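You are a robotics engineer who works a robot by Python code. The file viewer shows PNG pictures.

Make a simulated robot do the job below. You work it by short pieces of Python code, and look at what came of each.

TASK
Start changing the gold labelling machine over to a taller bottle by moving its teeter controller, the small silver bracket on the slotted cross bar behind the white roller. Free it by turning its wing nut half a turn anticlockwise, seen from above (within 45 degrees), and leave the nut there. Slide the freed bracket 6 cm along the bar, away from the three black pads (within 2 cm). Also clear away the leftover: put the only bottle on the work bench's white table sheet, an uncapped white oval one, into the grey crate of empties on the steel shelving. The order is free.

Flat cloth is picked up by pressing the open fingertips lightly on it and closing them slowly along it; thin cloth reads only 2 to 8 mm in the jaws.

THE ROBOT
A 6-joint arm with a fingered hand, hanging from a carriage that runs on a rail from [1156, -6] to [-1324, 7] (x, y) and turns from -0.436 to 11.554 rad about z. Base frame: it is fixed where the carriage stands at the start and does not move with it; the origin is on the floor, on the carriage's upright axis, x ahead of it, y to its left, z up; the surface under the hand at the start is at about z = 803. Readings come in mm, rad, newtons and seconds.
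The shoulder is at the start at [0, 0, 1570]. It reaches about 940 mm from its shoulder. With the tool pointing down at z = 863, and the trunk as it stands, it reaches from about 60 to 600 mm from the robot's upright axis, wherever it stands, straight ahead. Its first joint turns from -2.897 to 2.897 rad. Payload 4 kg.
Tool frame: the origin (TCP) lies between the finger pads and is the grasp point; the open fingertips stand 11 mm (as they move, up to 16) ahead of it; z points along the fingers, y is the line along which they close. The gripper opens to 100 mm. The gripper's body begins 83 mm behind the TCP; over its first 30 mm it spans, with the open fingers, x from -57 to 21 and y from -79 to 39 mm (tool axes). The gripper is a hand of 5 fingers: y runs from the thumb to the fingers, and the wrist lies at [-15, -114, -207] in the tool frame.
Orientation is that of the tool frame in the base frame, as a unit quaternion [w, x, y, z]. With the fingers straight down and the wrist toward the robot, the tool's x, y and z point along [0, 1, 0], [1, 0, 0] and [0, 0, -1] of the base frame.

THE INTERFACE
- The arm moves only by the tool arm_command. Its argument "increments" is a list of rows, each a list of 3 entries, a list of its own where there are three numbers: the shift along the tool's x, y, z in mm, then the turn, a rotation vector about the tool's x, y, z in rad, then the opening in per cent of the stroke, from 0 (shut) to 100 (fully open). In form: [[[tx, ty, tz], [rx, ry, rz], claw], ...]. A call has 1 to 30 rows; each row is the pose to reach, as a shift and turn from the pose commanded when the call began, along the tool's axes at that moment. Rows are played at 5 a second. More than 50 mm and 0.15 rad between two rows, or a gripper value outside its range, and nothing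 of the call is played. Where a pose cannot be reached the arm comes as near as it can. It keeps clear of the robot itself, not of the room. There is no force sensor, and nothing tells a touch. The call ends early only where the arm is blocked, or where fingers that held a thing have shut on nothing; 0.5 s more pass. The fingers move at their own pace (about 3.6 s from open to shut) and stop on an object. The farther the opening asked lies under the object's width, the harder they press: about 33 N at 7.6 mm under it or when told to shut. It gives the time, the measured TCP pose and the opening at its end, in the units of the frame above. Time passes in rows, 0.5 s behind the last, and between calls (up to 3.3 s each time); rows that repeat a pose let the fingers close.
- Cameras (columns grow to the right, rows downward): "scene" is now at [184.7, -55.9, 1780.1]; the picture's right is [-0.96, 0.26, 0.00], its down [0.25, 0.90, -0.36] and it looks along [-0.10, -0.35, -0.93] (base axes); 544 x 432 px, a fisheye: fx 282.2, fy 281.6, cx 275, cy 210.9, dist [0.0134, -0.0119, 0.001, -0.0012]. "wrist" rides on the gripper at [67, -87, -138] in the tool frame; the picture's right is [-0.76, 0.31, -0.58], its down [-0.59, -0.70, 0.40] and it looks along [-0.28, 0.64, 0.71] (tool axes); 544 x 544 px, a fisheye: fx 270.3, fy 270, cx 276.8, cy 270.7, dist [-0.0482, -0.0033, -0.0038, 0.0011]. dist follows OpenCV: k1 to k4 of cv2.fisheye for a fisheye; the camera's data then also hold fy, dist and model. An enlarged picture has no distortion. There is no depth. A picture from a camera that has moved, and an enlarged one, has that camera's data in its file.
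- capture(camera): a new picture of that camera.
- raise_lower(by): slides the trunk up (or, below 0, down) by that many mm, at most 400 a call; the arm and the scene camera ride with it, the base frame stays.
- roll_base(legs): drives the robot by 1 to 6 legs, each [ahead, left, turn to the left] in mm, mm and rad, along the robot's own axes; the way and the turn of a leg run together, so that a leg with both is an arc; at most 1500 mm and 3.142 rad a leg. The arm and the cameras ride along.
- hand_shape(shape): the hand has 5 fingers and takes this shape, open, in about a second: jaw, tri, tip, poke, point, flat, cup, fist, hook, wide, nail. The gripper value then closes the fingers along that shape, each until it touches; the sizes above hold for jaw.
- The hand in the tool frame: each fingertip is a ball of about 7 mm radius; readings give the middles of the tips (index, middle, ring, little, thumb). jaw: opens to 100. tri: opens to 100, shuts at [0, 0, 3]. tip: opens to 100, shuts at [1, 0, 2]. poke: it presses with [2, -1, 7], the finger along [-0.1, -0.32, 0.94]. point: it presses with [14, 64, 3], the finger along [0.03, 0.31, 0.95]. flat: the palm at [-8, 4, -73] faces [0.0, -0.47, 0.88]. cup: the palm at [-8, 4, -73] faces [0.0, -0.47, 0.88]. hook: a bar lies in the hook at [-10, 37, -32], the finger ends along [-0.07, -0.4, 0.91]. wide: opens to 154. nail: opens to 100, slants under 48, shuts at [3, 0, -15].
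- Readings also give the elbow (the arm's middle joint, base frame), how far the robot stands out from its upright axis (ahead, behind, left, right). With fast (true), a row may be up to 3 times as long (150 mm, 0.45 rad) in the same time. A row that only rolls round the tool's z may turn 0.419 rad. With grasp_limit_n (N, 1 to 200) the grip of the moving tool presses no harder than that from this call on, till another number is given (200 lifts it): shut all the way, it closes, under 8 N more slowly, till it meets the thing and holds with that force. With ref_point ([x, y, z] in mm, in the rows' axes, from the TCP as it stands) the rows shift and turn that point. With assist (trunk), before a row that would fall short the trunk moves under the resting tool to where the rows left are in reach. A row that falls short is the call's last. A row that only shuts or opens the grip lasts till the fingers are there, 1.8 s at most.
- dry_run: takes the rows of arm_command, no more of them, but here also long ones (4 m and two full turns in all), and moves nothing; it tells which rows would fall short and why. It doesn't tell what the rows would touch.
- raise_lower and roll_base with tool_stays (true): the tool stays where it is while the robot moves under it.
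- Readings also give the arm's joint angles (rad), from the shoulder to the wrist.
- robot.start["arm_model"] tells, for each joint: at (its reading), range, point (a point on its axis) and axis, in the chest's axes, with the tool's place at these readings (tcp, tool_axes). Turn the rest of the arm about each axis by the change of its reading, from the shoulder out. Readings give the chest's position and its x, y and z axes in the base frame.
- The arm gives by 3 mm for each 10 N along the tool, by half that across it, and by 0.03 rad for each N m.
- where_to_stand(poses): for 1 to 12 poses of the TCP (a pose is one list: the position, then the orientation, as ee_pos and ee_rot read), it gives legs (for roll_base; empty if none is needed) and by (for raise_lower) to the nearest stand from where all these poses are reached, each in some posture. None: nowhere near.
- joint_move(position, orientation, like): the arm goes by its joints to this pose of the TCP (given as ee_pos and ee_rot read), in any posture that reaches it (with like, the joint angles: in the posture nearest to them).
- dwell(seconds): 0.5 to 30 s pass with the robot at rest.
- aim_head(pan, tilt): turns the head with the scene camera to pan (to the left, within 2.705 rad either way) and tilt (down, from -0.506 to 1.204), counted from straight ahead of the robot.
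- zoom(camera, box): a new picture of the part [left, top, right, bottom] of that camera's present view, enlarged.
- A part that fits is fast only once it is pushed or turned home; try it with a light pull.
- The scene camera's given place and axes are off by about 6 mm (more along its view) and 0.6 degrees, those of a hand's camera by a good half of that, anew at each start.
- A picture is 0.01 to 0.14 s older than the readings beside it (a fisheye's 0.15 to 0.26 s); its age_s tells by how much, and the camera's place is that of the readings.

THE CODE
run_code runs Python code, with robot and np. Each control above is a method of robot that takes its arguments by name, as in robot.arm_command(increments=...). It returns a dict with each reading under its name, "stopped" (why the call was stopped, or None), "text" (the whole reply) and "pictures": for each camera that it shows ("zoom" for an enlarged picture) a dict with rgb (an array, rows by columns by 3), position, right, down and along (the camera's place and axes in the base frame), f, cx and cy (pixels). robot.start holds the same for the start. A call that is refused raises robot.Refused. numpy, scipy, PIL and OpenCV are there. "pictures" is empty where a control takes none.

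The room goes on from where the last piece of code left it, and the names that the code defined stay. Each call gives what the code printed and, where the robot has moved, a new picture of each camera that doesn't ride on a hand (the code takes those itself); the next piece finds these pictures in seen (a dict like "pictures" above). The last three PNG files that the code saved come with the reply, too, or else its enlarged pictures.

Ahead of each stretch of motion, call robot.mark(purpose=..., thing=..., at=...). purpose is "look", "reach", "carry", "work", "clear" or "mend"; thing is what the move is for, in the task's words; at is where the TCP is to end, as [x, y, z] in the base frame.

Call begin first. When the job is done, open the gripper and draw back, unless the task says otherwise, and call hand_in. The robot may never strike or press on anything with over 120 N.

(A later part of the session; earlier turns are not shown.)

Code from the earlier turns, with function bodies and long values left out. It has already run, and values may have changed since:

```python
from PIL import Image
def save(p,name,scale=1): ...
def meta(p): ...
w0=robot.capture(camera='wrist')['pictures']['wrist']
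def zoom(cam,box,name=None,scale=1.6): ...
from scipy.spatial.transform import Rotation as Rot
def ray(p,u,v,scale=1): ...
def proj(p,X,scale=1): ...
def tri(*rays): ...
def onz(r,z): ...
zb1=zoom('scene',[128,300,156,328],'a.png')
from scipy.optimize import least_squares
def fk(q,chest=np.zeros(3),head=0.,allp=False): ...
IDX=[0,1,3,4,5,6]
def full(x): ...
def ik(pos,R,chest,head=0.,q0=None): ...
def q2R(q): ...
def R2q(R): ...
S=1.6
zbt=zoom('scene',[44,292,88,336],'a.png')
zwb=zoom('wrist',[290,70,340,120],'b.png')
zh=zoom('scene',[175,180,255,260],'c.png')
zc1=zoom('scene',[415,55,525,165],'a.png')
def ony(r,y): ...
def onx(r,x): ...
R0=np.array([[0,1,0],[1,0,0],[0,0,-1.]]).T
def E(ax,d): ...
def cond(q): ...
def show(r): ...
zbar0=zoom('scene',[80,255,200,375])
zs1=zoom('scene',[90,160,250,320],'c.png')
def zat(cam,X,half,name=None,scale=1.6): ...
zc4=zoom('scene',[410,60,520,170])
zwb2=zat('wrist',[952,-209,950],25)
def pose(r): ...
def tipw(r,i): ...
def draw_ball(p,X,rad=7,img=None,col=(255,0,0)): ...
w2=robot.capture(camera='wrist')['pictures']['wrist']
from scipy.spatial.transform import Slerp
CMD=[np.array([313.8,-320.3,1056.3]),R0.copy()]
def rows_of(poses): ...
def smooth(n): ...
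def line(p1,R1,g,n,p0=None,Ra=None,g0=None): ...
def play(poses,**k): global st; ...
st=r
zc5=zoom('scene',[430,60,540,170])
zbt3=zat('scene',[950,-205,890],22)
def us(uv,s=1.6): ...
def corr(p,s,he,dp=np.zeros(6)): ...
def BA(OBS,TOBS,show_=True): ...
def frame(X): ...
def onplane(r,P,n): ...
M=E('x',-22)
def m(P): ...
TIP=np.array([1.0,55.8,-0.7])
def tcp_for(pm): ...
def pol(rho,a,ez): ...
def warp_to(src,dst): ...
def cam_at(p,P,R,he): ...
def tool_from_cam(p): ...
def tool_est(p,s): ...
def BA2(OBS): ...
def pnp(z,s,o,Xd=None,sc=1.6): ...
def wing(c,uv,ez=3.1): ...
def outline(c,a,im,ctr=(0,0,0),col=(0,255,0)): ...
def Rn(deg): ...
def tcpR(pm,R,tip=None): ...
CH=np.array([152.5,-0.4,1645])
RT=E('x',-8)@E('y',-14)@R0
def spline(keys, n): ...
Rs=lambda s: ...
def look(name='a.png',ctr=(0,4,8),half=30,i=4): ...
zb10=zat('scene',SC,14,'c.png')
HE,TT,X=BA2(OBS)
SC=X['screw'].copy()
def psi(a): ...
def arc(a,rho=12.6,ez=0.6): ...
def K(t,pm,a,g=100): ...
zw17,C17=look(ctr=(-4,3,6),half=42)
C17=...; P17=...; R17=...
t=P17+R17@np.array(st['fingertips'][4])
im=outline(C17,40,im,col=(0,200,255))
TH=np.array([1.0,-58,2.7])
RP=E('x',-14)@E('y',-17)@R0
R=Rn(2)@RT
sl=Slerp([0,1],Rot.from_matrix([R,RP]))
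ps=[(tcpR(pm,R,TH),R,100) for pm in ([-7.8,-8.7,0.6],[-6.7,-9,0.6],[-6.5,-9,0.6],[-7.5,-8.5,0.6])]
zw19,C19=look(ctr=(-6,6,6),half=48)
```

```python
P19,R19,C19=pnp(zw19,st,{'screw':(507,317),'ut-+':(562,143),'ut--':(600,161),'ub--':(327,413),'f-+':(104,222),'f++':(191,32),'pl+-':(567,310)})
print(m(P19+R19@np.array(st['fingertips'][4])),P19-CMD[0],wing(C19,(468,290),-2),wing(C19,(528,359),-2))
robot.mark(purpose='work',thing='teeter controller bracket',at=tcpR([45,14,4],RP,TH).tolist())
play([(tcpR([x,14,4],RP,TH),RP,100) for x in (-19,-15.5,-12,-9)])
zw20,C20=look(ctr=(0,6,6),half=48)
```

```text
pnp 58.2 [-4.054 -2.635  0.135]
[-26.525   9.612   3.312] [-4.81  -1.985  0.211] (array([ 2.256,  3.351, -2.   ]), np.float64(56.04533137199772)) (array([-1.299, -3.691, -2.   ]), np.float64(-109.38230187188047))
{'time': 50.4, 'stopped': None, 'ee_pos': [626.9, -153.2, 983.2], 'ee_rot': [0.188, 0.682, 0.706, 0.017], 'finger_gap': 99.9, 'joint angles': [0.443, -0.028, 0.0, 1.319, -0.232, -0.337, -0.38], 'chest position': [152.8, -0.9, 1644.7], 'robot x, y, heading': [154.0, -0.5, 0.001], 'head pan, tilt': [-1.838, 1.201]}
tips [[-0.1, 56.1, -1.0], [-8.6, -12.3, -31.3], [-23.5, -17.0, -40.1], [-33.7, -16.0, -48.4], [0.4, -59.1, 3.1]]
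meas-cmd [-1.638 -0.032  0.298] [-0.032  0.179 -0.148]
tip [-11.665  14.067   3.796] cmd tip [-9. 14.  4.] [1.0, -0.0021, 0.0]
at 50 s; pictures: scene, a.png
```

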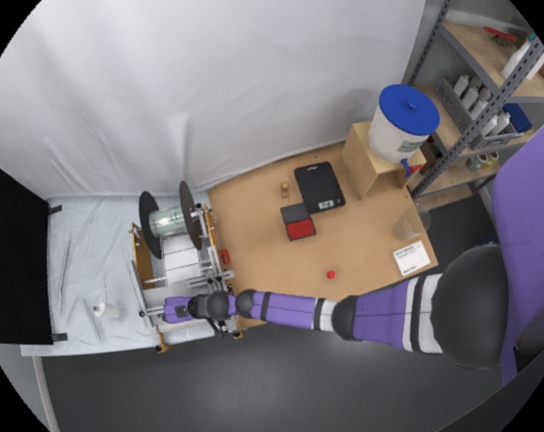

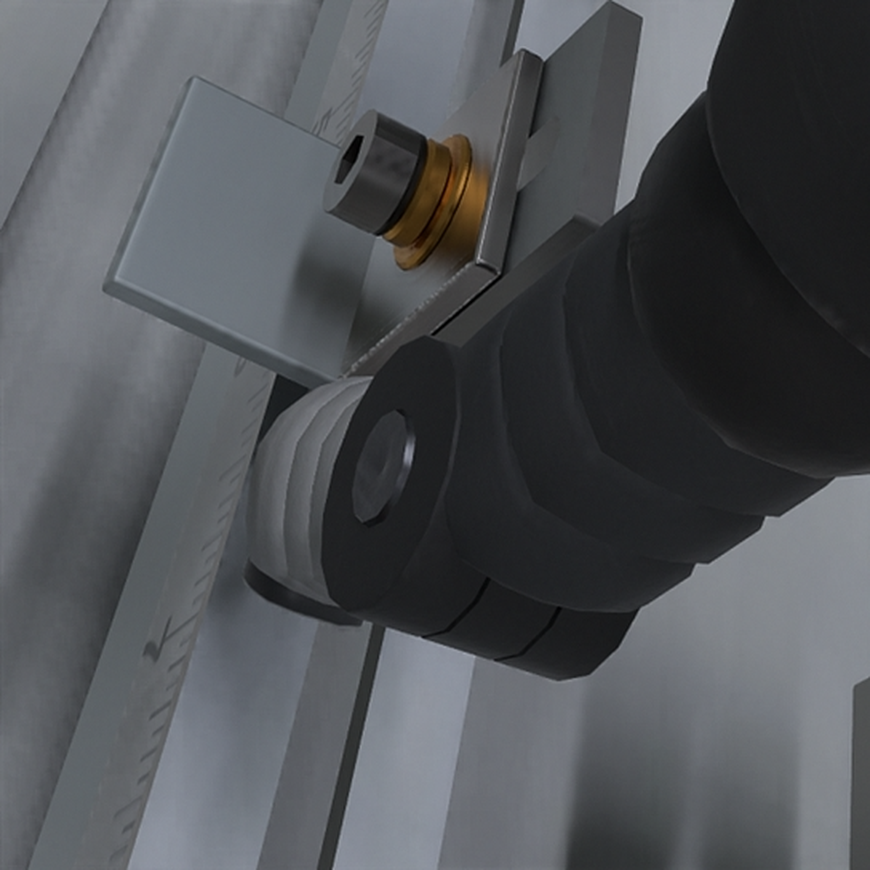

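```python
xs=-9+(46+9)*smooth(11)
play([(tcpR([x,14,4],RP,TH),RP,100) for x in xs]);print(st['chest axes'][0])
zw21,C21=look(ctr=(55,6,6),half=48)
```

```text
{'time': 52.9, 'stopped': None, 'ee_pos': [680.9, -152.2, 983.2], 'ee_rot': [0.19, 0.681, 0.707, 0.017], 'finger_gap': 99.7, 'joint angles': [0.367, 0.117, 0.0, 1.147, -0.164, -0.305, -0.363], 'chest position': [152.8, -1.0, 1644.7], 'robot x, y, heading': [154.0, -0.5, 0.001], 'head pan, tilt': [-1.838, 1.201]}
tips [[-0.1, 56.1, -1.0], [-8.6, -12.3, -31.3], [-23.5, -17.0, -40.1], [-33.7, -16.0, -48.4], [0.2, -58.5, 2.5]]
meas-cmd [-2.638  0.968  0.298] [-0.212  0.036  0.007]
[1.0, -0.002, -0.0002]
tip [43.084 14.242  4.545] cmd tip [46. 14.  4.] [1.0, -0.002, -0.0002]
at 53 s; pictures: scene, a.png
```

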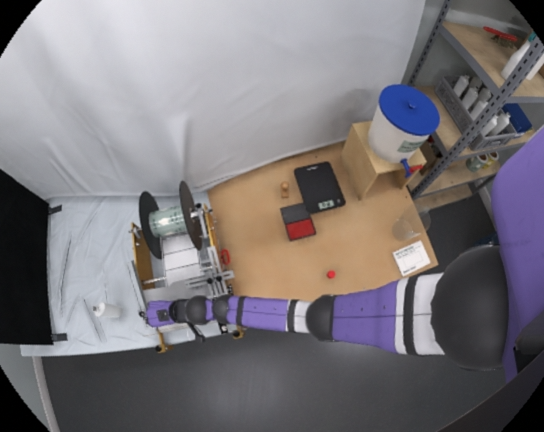

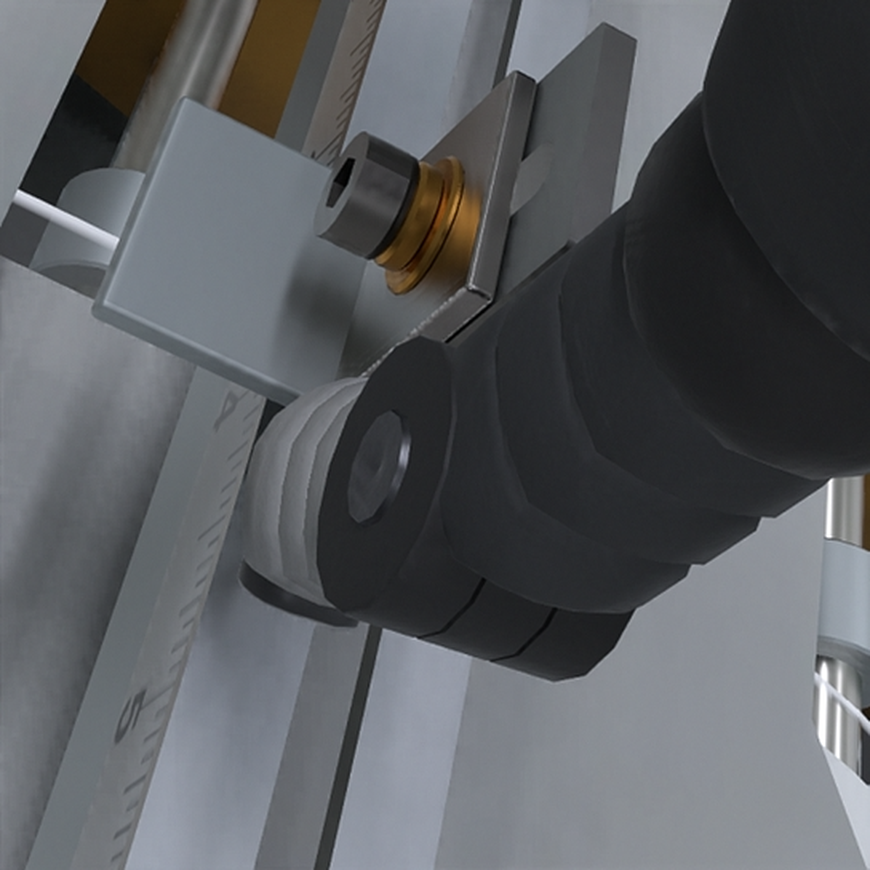

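```python
Xs={k:v+[60,0,0] for k,v in X.items()}
P21,R21,C21=pnp(zw21,st,{'ut-+':(568,239),'ut++':(603,20),'ut+-':(638,37),'f-+':(94,302),'f++':(184,96)},Xd=Xs)
save(zc4,'a.png',2);save(zc5,'b.png',2)
Image.fromarray(np.hstack([zbt3['rgb'],zwb2['rgb']])).resize((1741,870),Image.LANCZOS).save('c.png')
print(meta(zc5))
```

```text
pnp 15.8 [ 0.455 -0.547  0.196]
{'position': array([ 336.8,  -57.4, 1854.6]), 'right': array([-0.964,  0.266,  0.   ]), 'down': array([ 0.248,  0.898, -0.362]), 'along': array([-0.097, -0.349, -0.932]), 'f': 533.1, 'cx': -327.8, 'cy': 563.8, 'age_s': 0.205}
at 53 s; pictures: a.png, b.png, c.png
```

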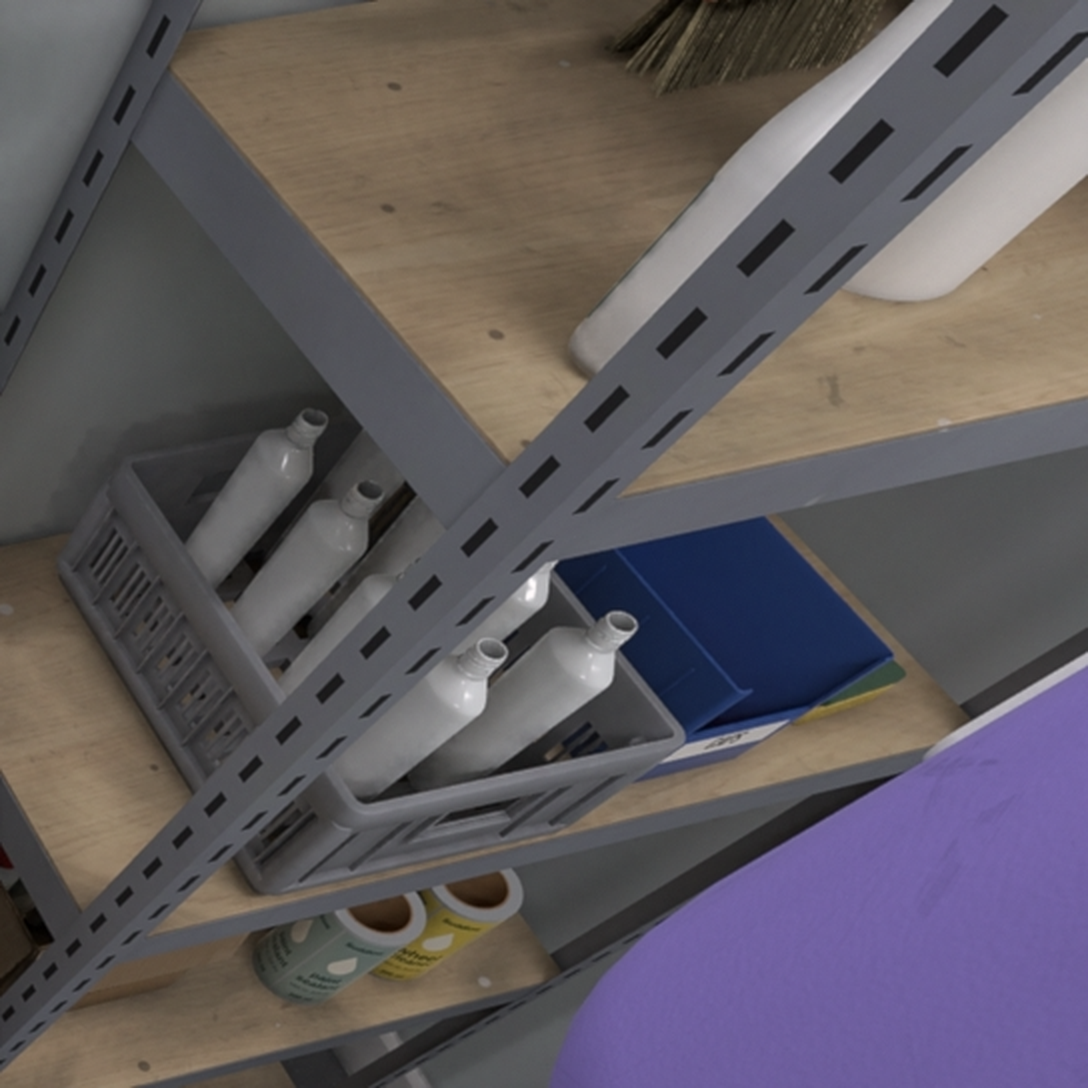

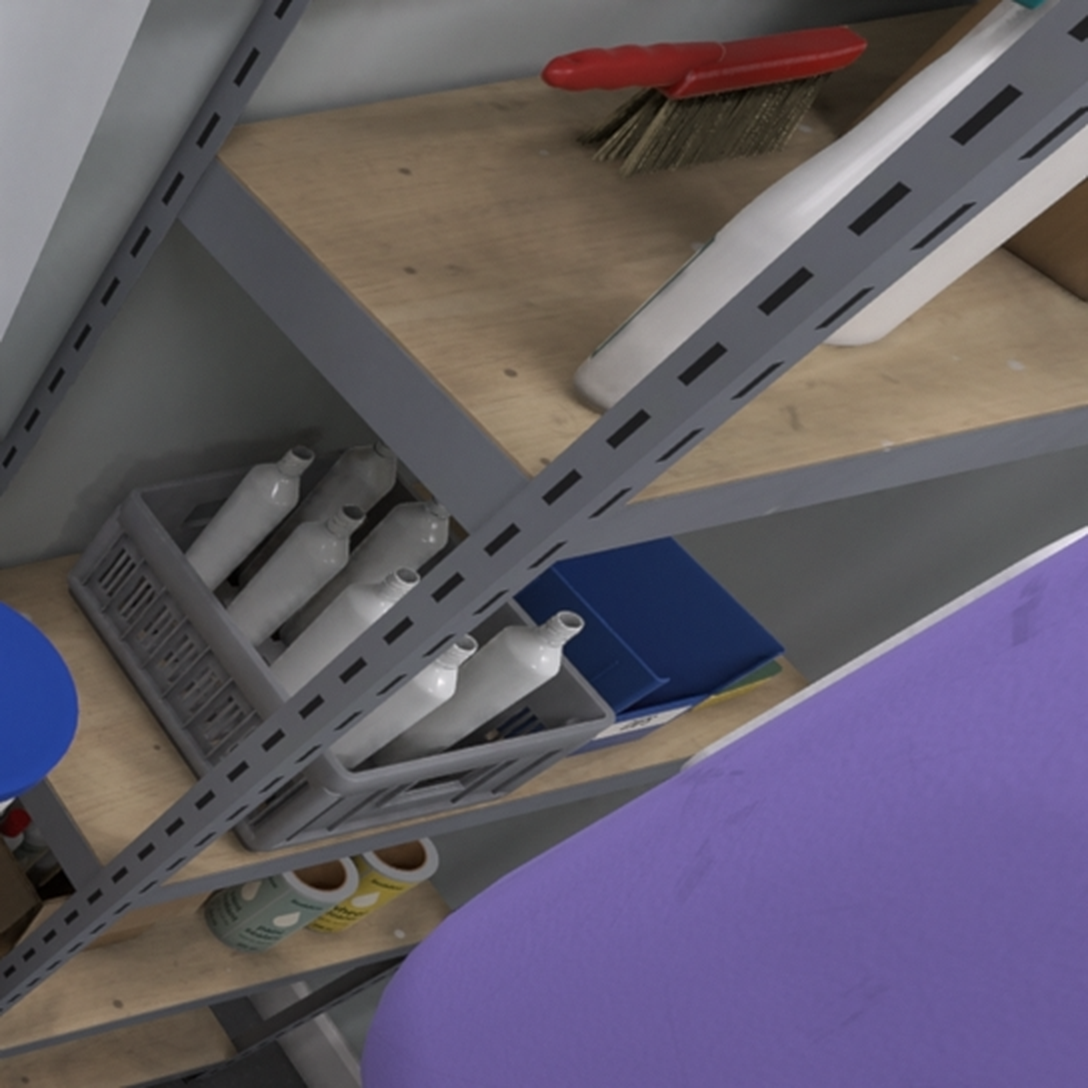

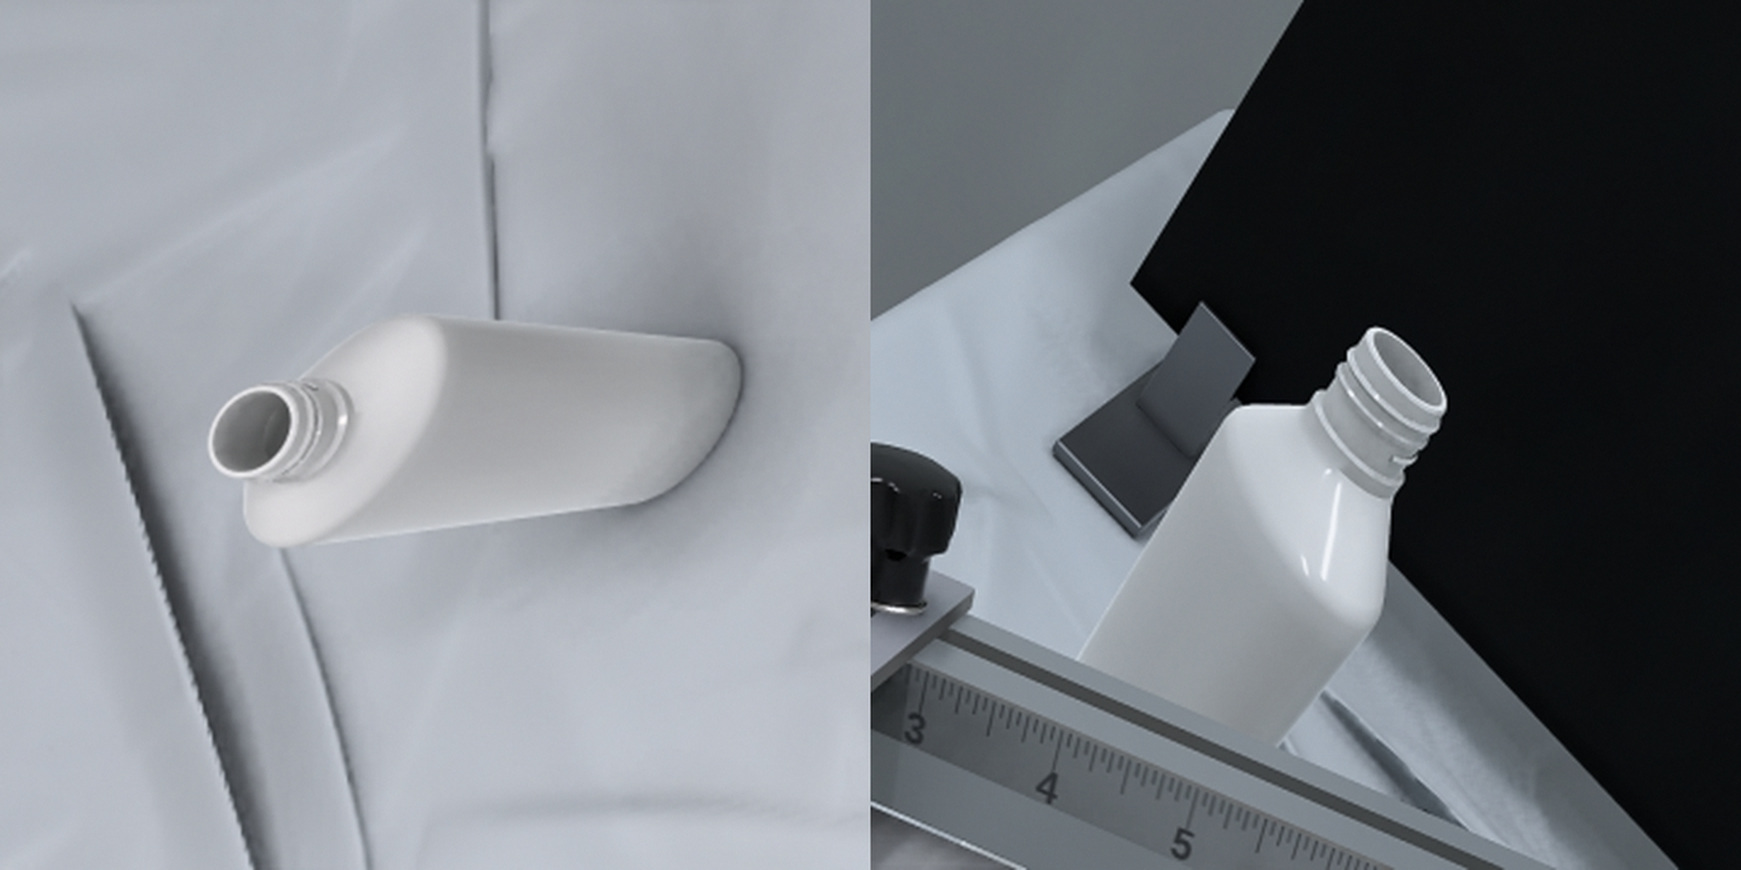

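```python
def scorr(p,e):
    A=np.array([p['right'],p['down'],p['along']]).T;q=dict(p);q['position']=np.array(p['position'])+A@e[:3]
    q['right'],q['down'],q['along']=(A@Rot.from_rotvec(e[3:]).as_matrix()).T;return q
known=[(zb1,X['pl--'],us((442,307)),2),(zb1,X['screw'],us((394,371)),2),(zb1,X['ut++'],us((291,506)),2),(zb1,X['f-+'],us((470,517)),2),
 (zb10,X['f-+'],us((490,619)),2),(zb10,X['f++'],us((413,641)),2),(zh,tipw(robot.start,0),us((192,748)),5),(zh,tipw(robot.start,4),us((586,632)),5)]
free={'mouth':[(zbt,us((237,407))),(zbt3,us((251,432)))],
 'm11':[(zc1,us((266,307))),(zc4,us((314,417),2)),(zc5,us((303,453),2))],
 'm12':[(zc1,us((314,364))),(zc4,us((369,489),2)),(zc5,us((353,512),2))],
 'm14':[(zc1,us((416,489))),(zc4,us((492,649),2)),(zc5,us((465,644),2))],
 'm24':[(zc1,us((521,468))),(zc4,us((622,622),2)),(zc5,us((571,620),2))],
 'knot':[(zc1,us((443,206))),(zc4,us((496,334),2)),(zc5,us((511,373),2))],
 'spot':[(zc1,us((821,277))),(zc4,us((944,424),2)),(zc5,us((887,446),2))],
 'knot2':[(zc1,us((136,598))),(zc4,us((154,767),2)),(zc5,us((157,748),2))],
 'spot3':[(zc1,us((383,777))),(zc4,us((485,982),2)),(zc5,us((399,933),2))]}
Cb1=cam_at(zwb,*TT[0],HE);Cb2=cam_at(zwb2,*TT[1],HE)
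nm=list(free)
def f(x):
    e=x[:6];P=x[6:].reshape(-1,3);res=[e[:3]/[5,5,8],e[3:]/0.01]
    for p,Xk,uv,sg in known: res.append((proj(scorr(p,e),Xk)[0]-uv)/sg)
    for k,Pk in zip(nm,P):
        for p,uv in free[k]: res.append((proj(scorr(p,e),Pk)[0]-uv)/1.0)
    res.append((proj(Cb1,P[0])[0]-us((492,305)))/4);res.append((proj(Cb2,P[0])[0]-us((1407-870.5,370)))/4)
    res.append((P[1:5,2]-P[1:5,2].mean())/0.5)
    return np.concatenate(res)
r=least_squares(f,np.r_[np.zeros(6),np.array([tri(*[ray(p,*uv) for p,uv in free[k]])[0] for k in nm]).ravel()],x_scale='jac')
SE=r.x[:6];print(2*r.cost,SE[:3],np.degrees(SE[3:]));FP=dict(zip(nm,r.x[6:].reshape(-1,3)))
for k in FP: print(k,FP[k])
c4=scorr(zc4,SE);zs=FP['knot2'][2]
b=onz(ray(c4,265,893,2),zs);print('crate bottom corner',b,'shelf front',onz(ray(c4,200,925,2),zs),onz(ray(c4,900,761,2),zs))
rim=ony(ray(c4,358,812,2),b[1]+5);print('rim',rim,onz(ray(c4,686,737,2),rim[2]),onz(ray(c4,122,458,2),rim[2]))
u=onz(ray(c4,700,481,2),FP['spot'][2]);print('upper',u,ony(ray(c4,700,529,2),u[1]))
cb=scorr(zbt3,SE);B=FP['mouth'];print('base',onz(ray(cb,741,360,S),803),onz(ray(cb,630,502,S),803))
print('screen',onz(ray(Cb2,1131-870.5,284,S),810),onz(ray(Cb2,1054-870.5,452,S),803))
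```

```text
16.16300210143706 [ 1.214 -2.57  -1.522] [ 0.831  0.123 -0.087]
mouth [ 938.007 -211.734  985.126]
m11 [-829.974 -774.207 1145.105]
m12 [-828.102 -690.343 1145.099]
m14 [-823.438 -521.879 1145.101]
m24 [-933.054 -519.817 1145.096]
knot [-641.249 -576.375 1374.106]
spot [-843.425 -451.195 1370.513]
knot2 [-731.6   -610.477  943.916]
spot3 [-1387.383  -469.459   517.551]
crate bottom corner [-756.026 -464.956  943.916] shelf front [-685.183 -450.522  943.916] [-1388.515  -440.877   943.916]
rim [-743.778 -459.956 1061.915] [-1037.268  -456.187  1061.915] [-755.276 -856.111 1061.915]
upper [-684.175 -448.888 1370.513] [-731.971 -448.888 1329.605]
base [ 917.966 -224.89   803.   ] [ 952.161 -192.611  803.   ]
screen [1380.381  -98.967  810.   ] [1250.411 -123.147  803.   ]
at 53 s; pictures: none, as the robot has not moved
```

```python
pts=[(410,316),(436,322),(445,350),(436,400),(405,455),(360,505),(310,537),(280,547),(255,537),(245,510)]
for uv in pts: print((onz(ray(cb,*uv,S),946)-B).round(1),end=' ')
print()
nv=np.array([B[0]-Cb2['position'][0],B[1]-Cb2['position'][1],0]);nv/=np.linalg.norm(nv)
for n_,uv in {'mouthL':(1370,328),'mouthR':(1445,412),'collarL':(1316,392),'collarR':(1398,490),'shL':(1236,408),'shR':(1380,612)}.items():
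    print(n_,(onplane(ray(Cb2,uv[0]-870.5,uv[1],S),B,nv)-B).round(1))
def Rside(dirn,al):
    h=np.array([np.cos(np.radians(dirn)),np.sin(np.radians(dirn)),0]);a=np.radians(al);up=np.array([0,0,1.])
    z=h*np.cos(a)-up*np.sin(a);x=h*np.sin(a)+up*np.cos(a);return np.array([x,np.cross(z,x),z]).T
G=B-[0,0,11]
q0=np.radians([45,10,0,45,-30,0,-90])
for bx in (450,500,550):
    for dirn in (30,38):
        R=Rside(dirn,30)
        for P in (G-60*R[:,2]+[0,0,20],G,G+[0,0,280]):
            best=min((ik(P,R,np.array([bx,0,1645]),q0=np.radians([45,10,0,45,-30,0,j7])) for j7 in (-90,90)),key=lambda a:a[1]);q,e=best
            print(bx,dirn,np.degrees(q[IDX]).round(),round(e,1),round(cond(q)),fk(q,np.array([bx,0,1645]),allp=True)[2][4:6].round().tolist())
cs=scorr(zs1,SE);cw=cam_at(w2,*TT[1],HE)
print('ruler rear',onplane(ray(cs,68,568,S),SC+M@[0,0,-17],M[:,2]),'front',tri(ray(scorr(zbar0,SE),180,110,S),ray(cam_at(w0,*TT[0],HE),549,184,1.5)))
save(w2,'a.png',2)
```

```text
[-13.9 -25.5 -39.1] [-20.6 -22.1 -39.1] [-22.9 -14.2 -39.1] [-20.5  -2.  -39.1] [-12.5   9.7 -39.1] [ -1.1  19.1 -39.1] [ 11.5  23.6 -39.1] [ 19.1  24.  -39.1] [ 25.4  19.8 -39.1] [ 28.   12.4 -39.1] 
mouthL [-0.6 10.1  0.3]
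mouthR [  0.6 -11.7  -0.2]
collarL [ -0.6  11.7 -15.5]
collarR [  0.7 -13.3 -17.1]
shL [ -1.3  23.1 -29. ]
shR [  1.4 -25.5 -36.8]
450 30 [ 55.   2.  64. -40.  -5.  54.] 0.0 87 [[602.0, -216.0, 1139.0], [674.0, -232.0, 1115.0]]
450 30 [ 44.  11.  41. -30.   9.  51.] 0.0 52 [[653.0, -197.0, 1106.0], [719.0, -206.0, 1065.0]]
450 30 [ 47.  -0. 111. -44. -39.  86.] 0.0 84 [[644.0, -205.0, 1325.0], [719.0, -206.0, 1345.0]]
450 38 [ 59.  10.  53. -50.  -7.  48.] 0.0 70 [[605.0, -261.0, 1138.0], [680.0, -269.0, 1115.0]]
450 38 [ 50.  22.  21. -43.  11.  38.] 0.0 13 [[655.0, -241.0, 1107.0], [720.0, -237.0, 1065.0]]
450 38 [ 52.   5. 106. -58. -36.  90.] 0.0 101 [[644.0, -247.0, 1330.0], [721.0, -237.0, 1345.0]]
500 30 [ 65.  -2.  68. -48.  -8.  51.] 0.0 89 [[601.0, -214.0, 1136.0], [674.0, -232.0, 1115.0]]
500 30 [ 52.   5.  50. -37.   5.  48.] 0.0 63 [[651.0, -195.0, 1101.0], [719.0, -206.0, 1065.0]]
500 30 [ 55.  -5. 116. -54. -38.  90.] 0.0 82 [[643.0, -207.0, 1328.0], [719.0, -206.0, 1345.0]]
500 38 [ 68.   5.  58. -58. -11.  46.] 0.0 76 [[604.0, -259.0, 1133.0], [680.0, -269.0, 1115.0]]
500 38 [ 57.  12.  37. -48.   3.  39.] 0.0 42 [[650.0, -235.0, 1099.0], [720.0, -237.0, 1065.0]]
500 38 [ 60.   1. 111. -68. -34.  93.] 0.0 99 [[644.0, -249.0, 1333.0], [721.0, -237.0, 1345.0]]
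550 30 [ 76.  -5.  69. -58. -12.  48.] 0.0 90 [[601.0, -212.0, 1132.0], [674.0, -232.0, 1115.0]]
550 30 [ 63.  -0.  54. -46.   1.  43.] 0.0 67 [[649.0, -193.0, 1097.0], [719.0, -206.0, 1065.0]]
550 30 [ 66.  -8. 121. -66. -35.  93.] 0.0 83 [[642.0, -208.0, 1333.0], [719.0, -206.0, 1345.0]]
550 38 [ 78.   3.  60. -66. -14.  44.] 0.0 79 [[604.0, -256.0, 1129.0], [680.0, -269.0, 1115.0]]
550 38 [ 67.   7.  43. -56.  -3.  36.] 0.0 51 [[648.0, -231.0, 1093.0], [720.0, -237.0, 1065.0]]
550 38 [ 69.  -2. 116. -78. -31.  96.] 0.0 101 [[644.0, -250.0, 1338.0], [721.0, -237.0, 1345.0]]
ruler rear [ 752.309 -340.305 1015.142] front (array([ 740.889, -334.377, 1025.139]), [1.5, 1.5])
at 53 s; pictures: a.png
```

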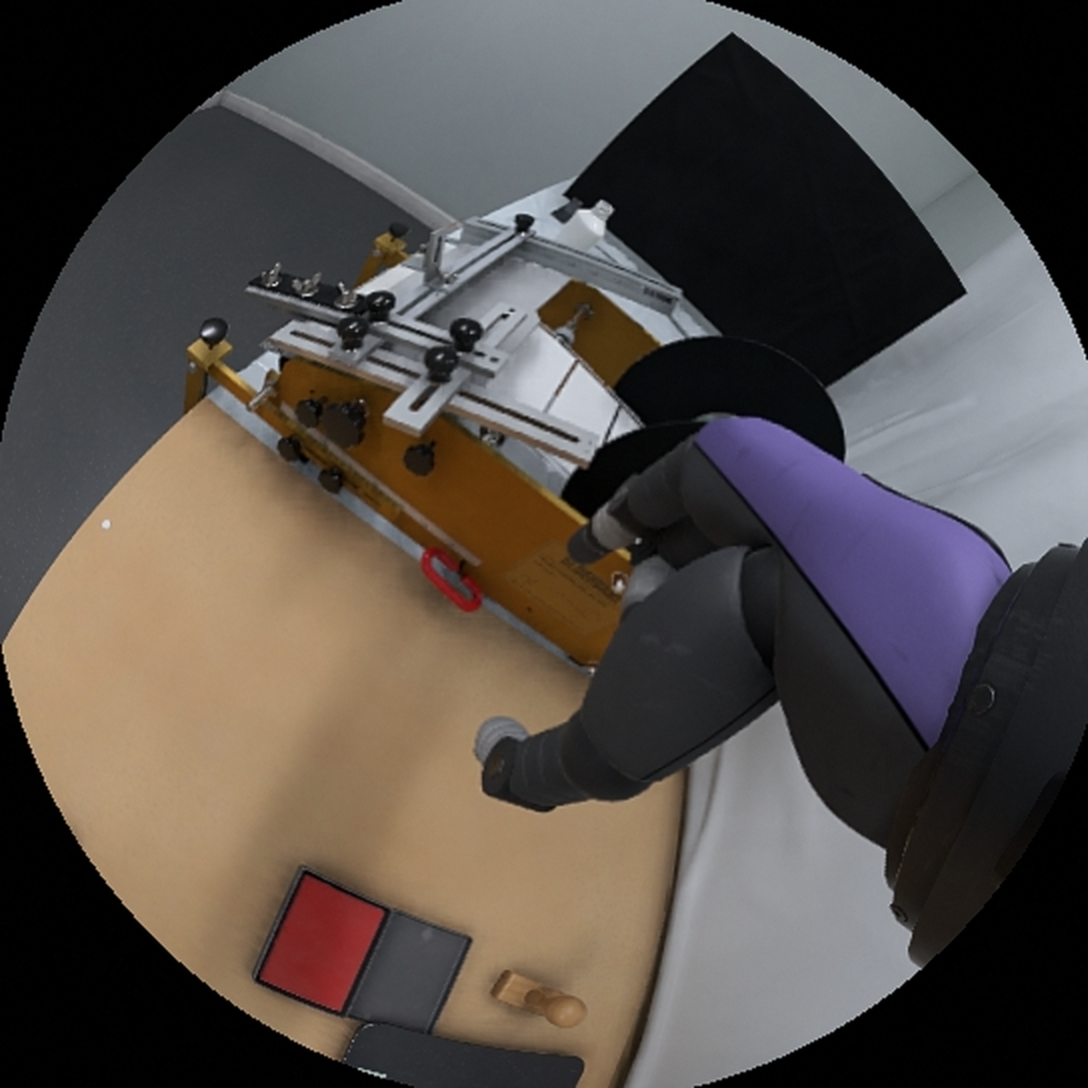

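```python
G=B-[0,0,9];RG=Rside(33,30)
ROLL=367
HOV=np.array([900,-225,1085.])
sl=Slerp([0,1],Rot.from_matrix([CMD[1],RG]));Rs=lambda s:sl(s).as_matrix()
keys=[(0,CMD[0],CMD[1],100),(2,tcpR([36,14,14],RP,TH),RP,100),(4,tcpR([22,10,50],Rs(0.06),TH),Rs(0.06),100),(10,np.array([585,-185,1075.]),Rs(0.55),75),(16,HOV-[ROLL,0,0],RG,50)]
ps=spline(keys,16);q=st['joint angles']
for p,R,g in ps:
    q,e=ik(p,R,CH,q0=q);print(p.round(),np.degrees(q[IDX]).round(),round(e,1),[round(m(p+R@np.array(v))[2]) for v in (TH,TIP,[-45,0,-35],[-58,-30,-80],[-58,30,-80])])
robot.mark(purpose='clear',thing='teeter controller bracket',at=ps[-1][0].tolist())
play(ps)
zb22=zat('scene',SC+[40,15,0],14,'a.png')
zw22=zat('wrist',SC+[60,8,5],26,'b.png');st22=st
```

```text
[ 679. -152.  986.] [ 21.   6.  67. -10. -18. -21.] 0.0 [7, 43, 53, 85, 103]
[ 674. -149.  992.] [ 22.   5.  70. -10. -20. -20.] 0.0 [14, 50, 60, 92, 110]
[ 667. -146. 1009.] [ 22.   2.  76. -11. -23. -18.] 0.0 [31, 67, 76, 108, 125]
[ 659. -144. 1028.] [ 23.   0.  81. -13. -26. -14.] 0.0 [50, 86, 92, 122, 140]
[ 649. -146. 1040.] [ 25.  -1.  85. -16. -28.  -9.] 0.0 [60, 95, 98, 127, 144]
[ 637. -151. 1050.] [ 29.  -3.  88. -20. -28.  -2.] 0.0 [68, 102, 100, 127, 143]
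[ 623. -159. 1058.] [ 34.  -4.  90. -26. -28.   6.] 0.0 [75, 105, 99, 124, 138]
[ 609. -168. 1066.] [ 40.  -5.  91. -31. -27.  14.] 0.0 [82, 106, 96, 118, 130]
[ 596. -177. 1071.] [ 45.  -6.  91. -37. -26.  22.] 0.0 [87, 105, 92, 111, 120]
[ 585. -185. 1075.] [ 49.  -6.  91. -41. -25.  28.] 0.0 [91, 102, 87, 105, 110]
[ 575. -192. 1078.] [ 53.  -7.  90. -45. -23.  34.] 0.0 [94, 99, 82, 98, 100]
[ 565. -198. 1080.] [ 57.  -7.  90. -48. -22.  40.] 0.0 [98, 95, 78, 92, 90]
[ 556. -205. 1082.] [ 60.  -7.  89. -50. -21.  45.] 0.0 [101, 91, 73, 87, 80]
[ 548. -212. 1084.] [ 63.  -7.  87. -53. -20.  50.] 0.0 [105, 86, 69, 81, 71]
[ 540. -218. 1085.] [ 66.  -7.  86. -55. -19.  55.] 0.0 [107, 81, 65, 76, 61]
[ 533. -225. 1085.] [ 68.  -7.  85. -57. -17.  60.] 0.0 [109, 75, 60, 71, 52]
{'time': 56.5, 'stopped': None, 'ee_pos': [530.9, -224.5, 1083.4], 'ee_rot': [-0.143, 0.831, 0.245, 0.479], 'finger_gap': 49.1, 'joint angles': [1.196, -0.12, 0.0, 1.485, -0.991, -0.304, 1.051], 'chest position': [152.9, -0.9, 1644.7], 'robot x, y, heading': [154.0, -0.5, 0.001], 'head pan, tilt': [-1.838, 1.201]}
tips [[0.1, 29.3, 3.8], [-7.8, -11.3, -32.2], [-23.5, -17.0, -40.1], [-32.7, -16.4, -49.4], [-0.3, -33.1, 2.3]]
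meas-cmd [-2.1  0.5 -1.6] [ 0.125  0.118 -0.049]
at 56 s; pictures: scene, a.png, b.png
```

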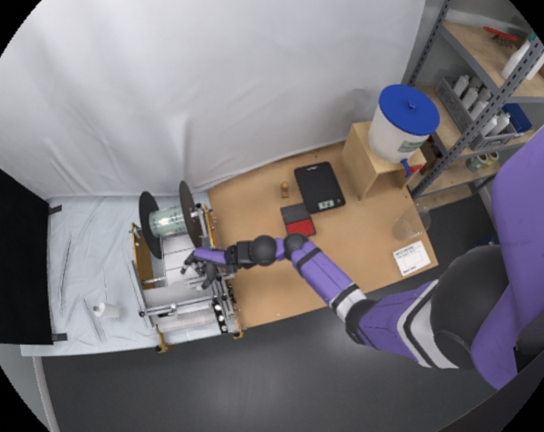

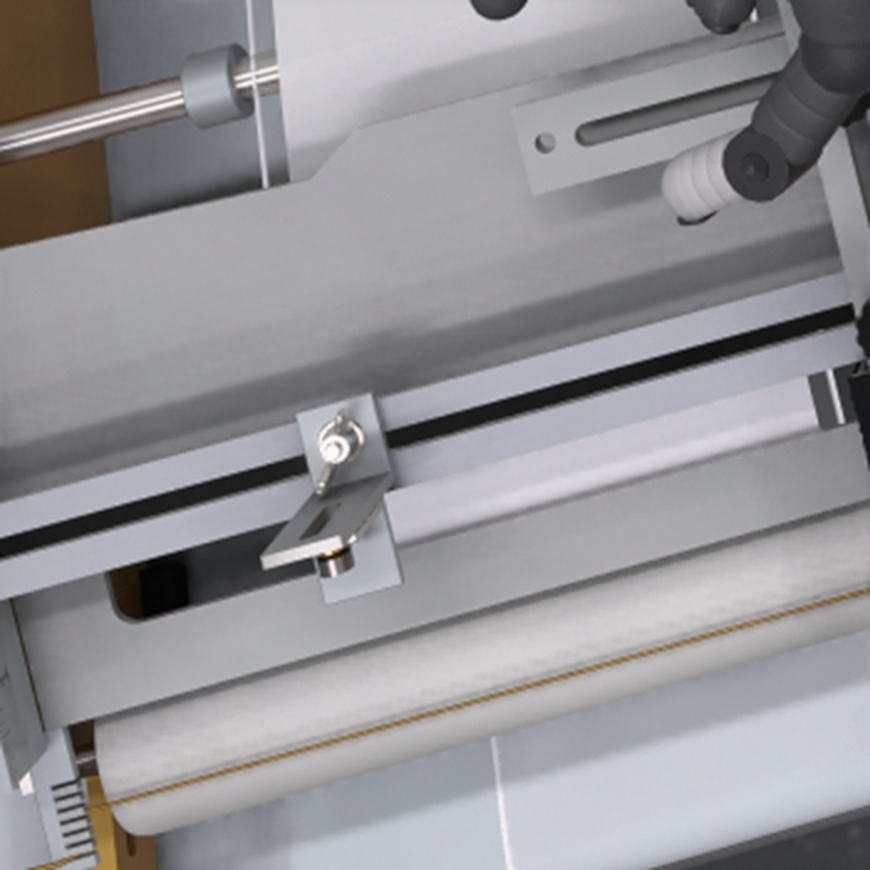

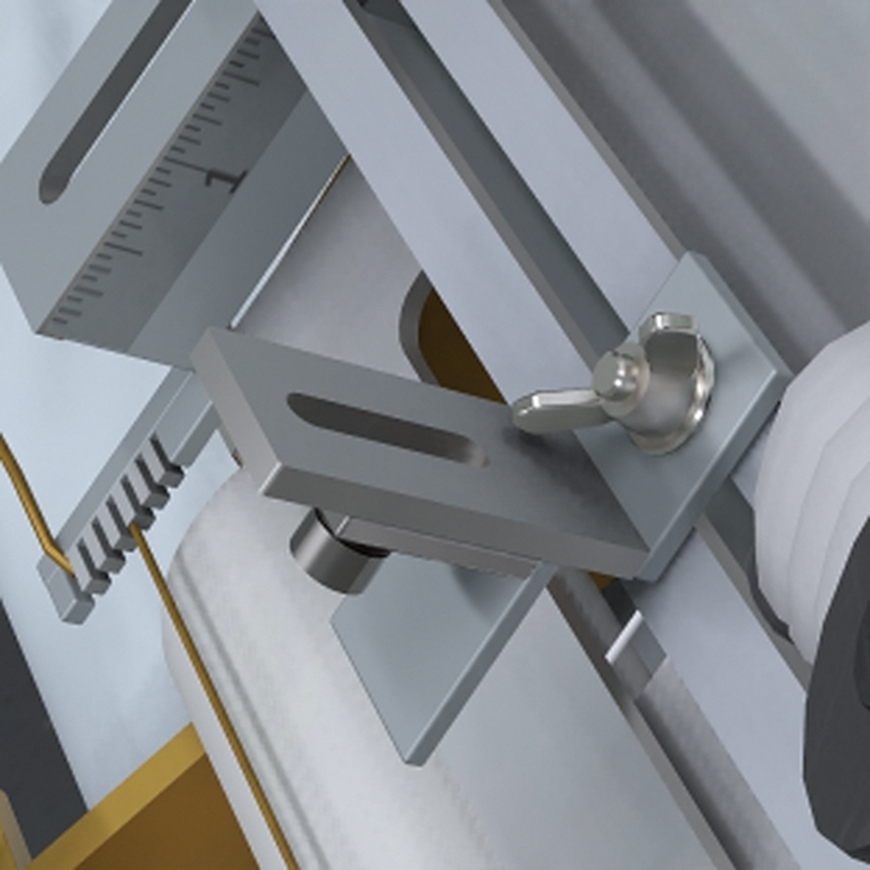

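```python
c=scorr(zb22,SE)
print('screw',m(onplane(ray(c,333,449,S),SC,M[:,2])),'foot',m(onplane(ray(c,404,581,S),X['f-+'],M[:,2]))-m(X['f-+']))
a=wing(c,(321,489))[0];b=wing(c,(339,417))[0];d=a-b;print('scene angle',np.degrees(np.arctan2(d[1],d[0])))
c=scorr(zb1,SE);a=wing(c,(390,417))[0];b=wing(c,(389,332))[0];d=a-b;print('scene start',np.degrees(np.arctan2(d[1],d[0])))
P22,R22,C22=pnp(zw22,st,{'screw':(609,375),'ut-+':(261,494),'ut--':(280,464),'ut+-':(210,325),'ut++':(189,355),'ub--':(648,550),'f-+':(408,763),'f++':(331,622),'pl+-':(690,251),'pl--':(783,371)},Xd=Xs)
im=zw22['rgb'].copy()
for a,col in ((58,(0,255,0)),(70,(255,0,0))): im=outline(C22,a,im,ctr=(60,0,0),col=col)
Image.fromarray(im[150:330,290:470]).resize((900,900),Image.LANCZOS).save('a.png')
a=wing(C22,(523,409))[0];b=wing(C22,(652,326))[0];d=a-b;print('wrist angle',a,b,np.degrees(np.arctan2(d[1],d[0])))
```

```text
screw [61.048 -0.91   0.   ] foot [61.24  -0.457  0.   ]
scene angle 62.25213626766641
scene start 76.88697817218372
pnp 163.0 [1.649 2.957 0.596]
wrist angle [63.661  7.602  3.1  ] [55.094 -8.005  3.1  ] 61.23739129392017
at 56 s; pictures: a.png
```

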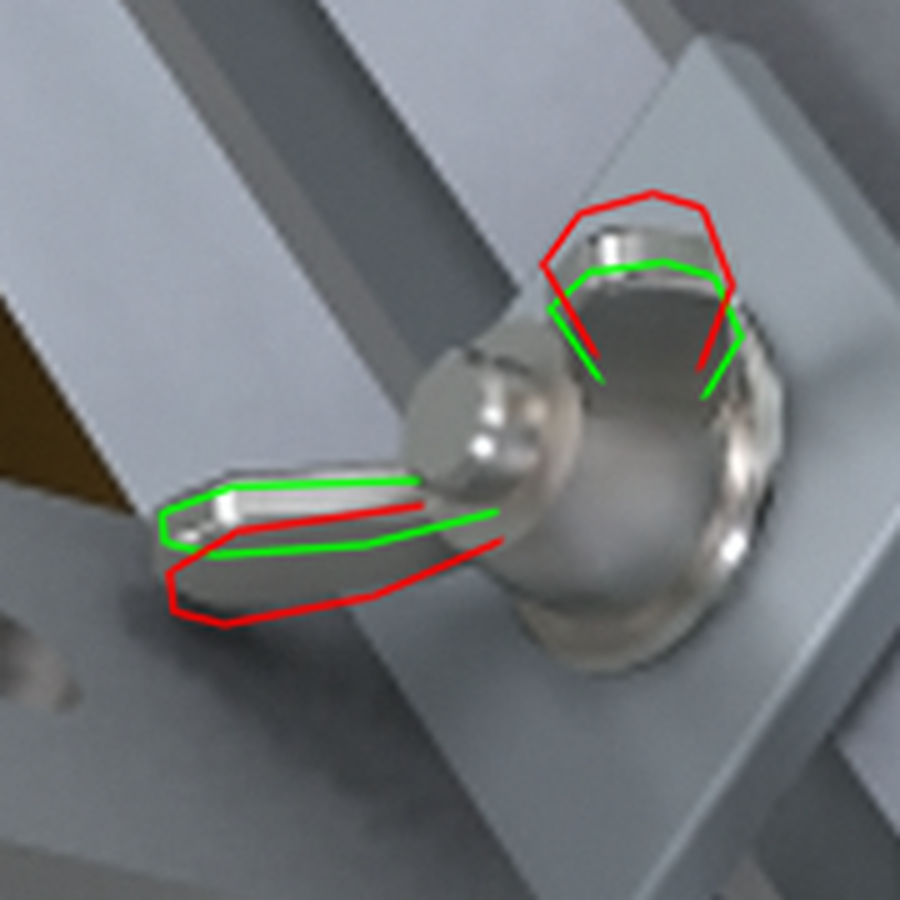

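```python
robot.mark(purpose='reach',thing='white oval bottle',at=G.tolist())
ch0=np.array(st['chest position'])
r=robot.roll_base(legs=[[ROLL,0,0]]);show(r);st=r;print(r['chest axes'])
zw23=zat('wrist',G,60,'a.png');P,R=tool_est(zw23,st);print(P,CMD[0]+np.array(st['chest position'])-ch0,np.degrees(Rot.from_matrix(R@RG.T).as_rotvec()))
zs23=zat('scene',G-[0,0,40],20,'b.png')
zs23b=zat('scene',[750,-220,1000],70,'c.png');st23=st
```

```text
{'time': 58.9, 'stopped': None, 'ee_pos': [896.4, -226.7, 1084.7], 'ee_rot': [-0.141, 0.831, 0.246, 0.479], 'finger_gap': 49.0, 'joint angles': [1.196, -0.12, 0.0, 1.485, -0.991, -0.305, 1.049], 'chest position': [518.0, -1.2, 1643.8], 'robot x, y, heading': [520.0, -1.0, -0.007], 'head pan, tilt': [-1.838, 1.201]}
tips [[0.2, 31.9, 3.4], [-7.5, -11.8, -33.3], [-22.9, -16.7, -39.4], [-32.7, -16.4, -49.4], [-0.2, -31.8, 3.0]]
[[1.0, -0.005, 0.0], [0.005, 1.0, 0.0], [0.0, 0.0, 1.0]]
[ 896.067 -227.289 1084.481] [ 898.1 -225.3 1084.1] [-0.132  0.035 -0.026]
at 59 s; pictures: scene, a.png, b.png, c.png
```

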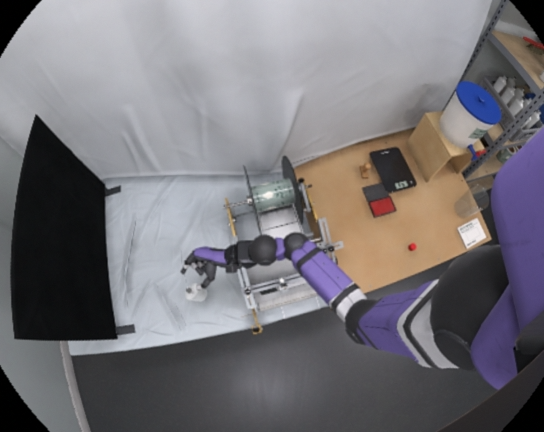

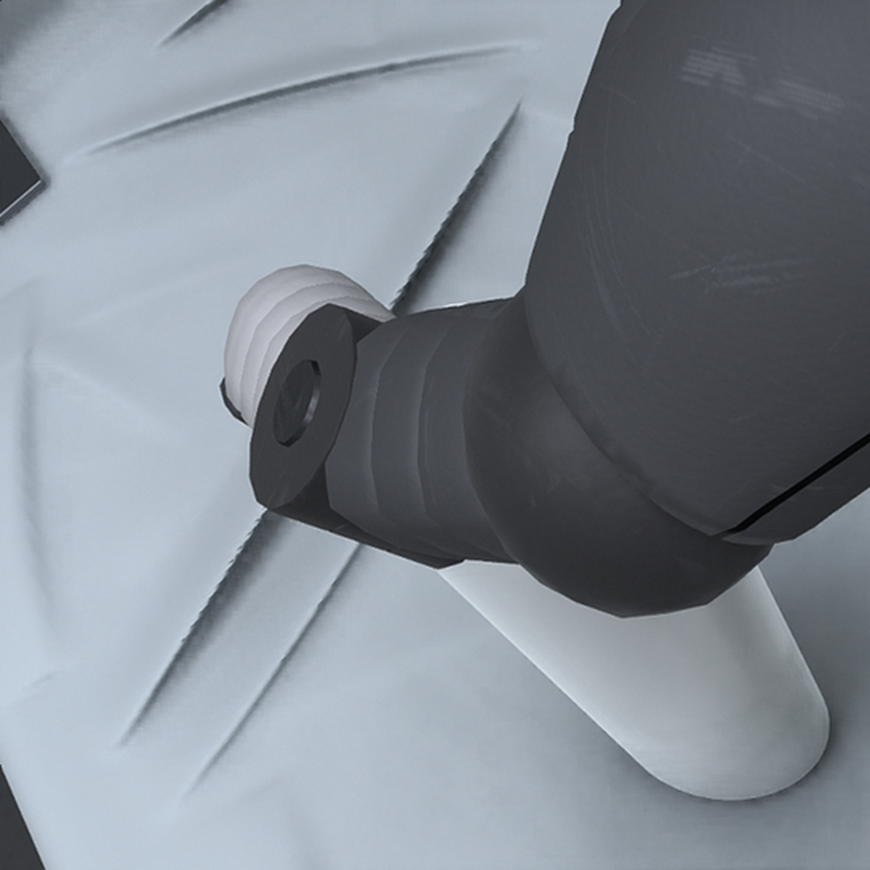

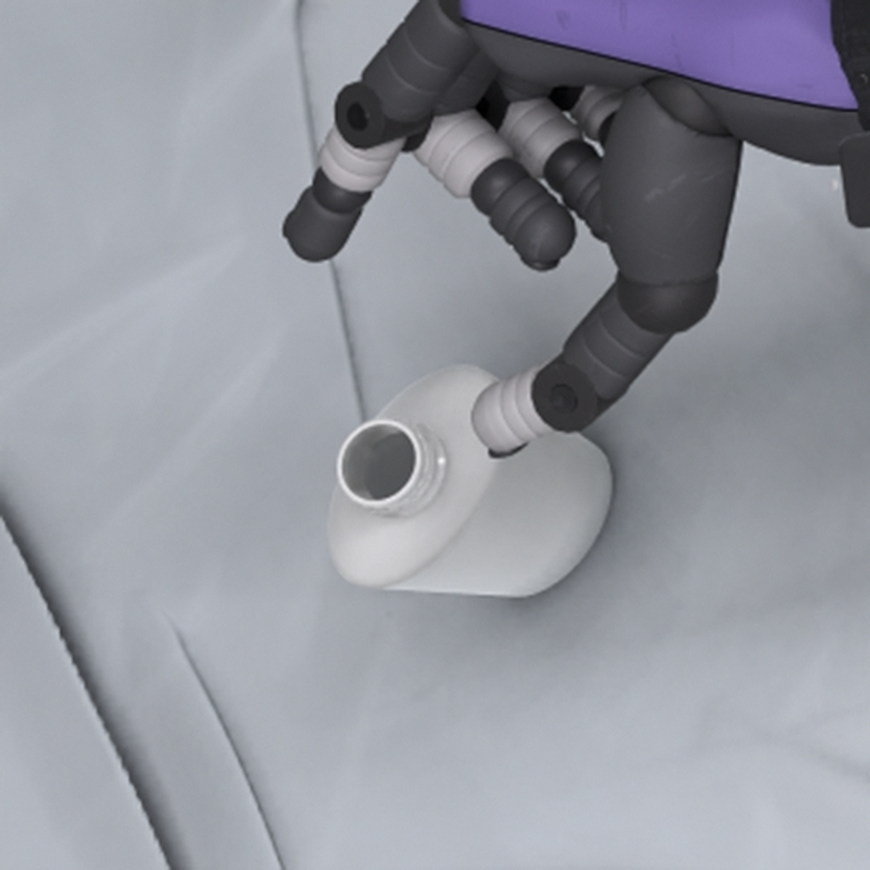

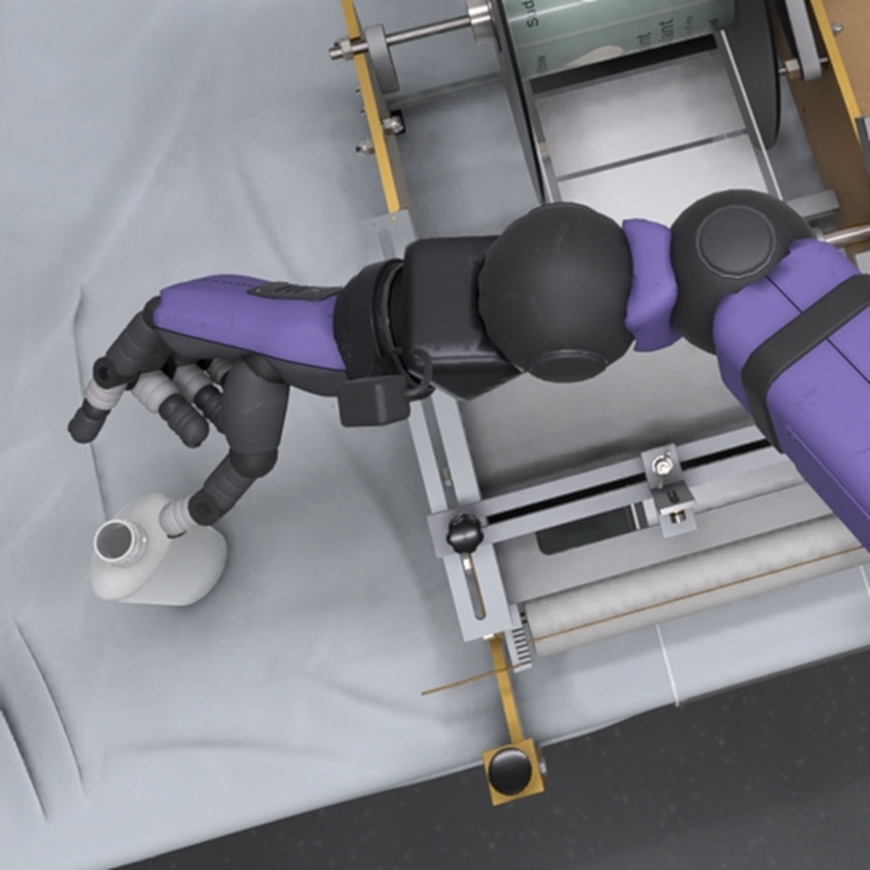

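```python
c=scorr(zs23,SE)
B2,e=tri(ray(c,379,461,S),ray(cb,251,432,S),ray(scorr(zbt,SE),237,407,S),ray(Cb1,492,305,S),ray(Cb2,1407-870.5,370,S));print(B2,e)
P,R=tool_est(zw23,st)
for i,uv in ((0,(316,232)),(4,(503,420))):
    t=P+R@np.array(st['fingertips'][i]);print(t,onz(ray(c,*uv,S),t[2])-t)
CMD[0]=np.array([896.8,-226.8,1084.4])
PIN=np.array([0.2,0,3.0]);G=B2-[0,0,9];PG=G-RG@PIN
keys=[(0,CMD[0],RG,50),(5,PG-RG@[0,0,22]+[0,0,32],RG,48),(8,PG-RG@[0,0,5]+[0,0,4],RG,45),(10,PG,RG,42)]
play(spline(keys,10))
zw24=zat('wrist',G,70,'a.png');zs24=zat('scene',G,14,'b.png')
P,R=tool_est(zw24,st);print(P+R@PIN,G)
```

```text
[ 937.87  -212.048  985.112] [0.5, 0.3, 0.7, 0.2, 0.3]
[ 915.982 -252.397 1083.   ] [1.442 1.382 0.   ]
[ 880.854 -199.255 1082.753] [1.362 2.391 0.   ]
{'time': 61.2, 'stopped': None, 'ee_pos': [936.2, -212.4, 978.7], 'ee_rot': [-0.141, 0.831, 0.246, 0.479], 'finger_gap': 41.5, 'joint angles': [1.011, 0.066, 0.0, 0.883, -0.778, 0.017, 0.771], 'chest position': [518.5, -1.2, 1643.8], 'robot x, y, heading': [520.5, -1.0, -0.007], 'head pan, tilt': [-1.838, 1.201]}
tips [[-0.1, 28.3, 4.3], [-7.5, -11.8, -33.3], [-23.5, -17.0, -41.2], [-32.7, -16.4, -49.4], [0.3, -28.8, 2.7]]
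meas-cmd [0.592 1.118 1.261] [-0.12   0.045 -0.063]
[ 938.697 -211.414  977.319] [ 937.87  -212.048  976.112]
at 61 s; pictures: scene, a.png, b.png
```

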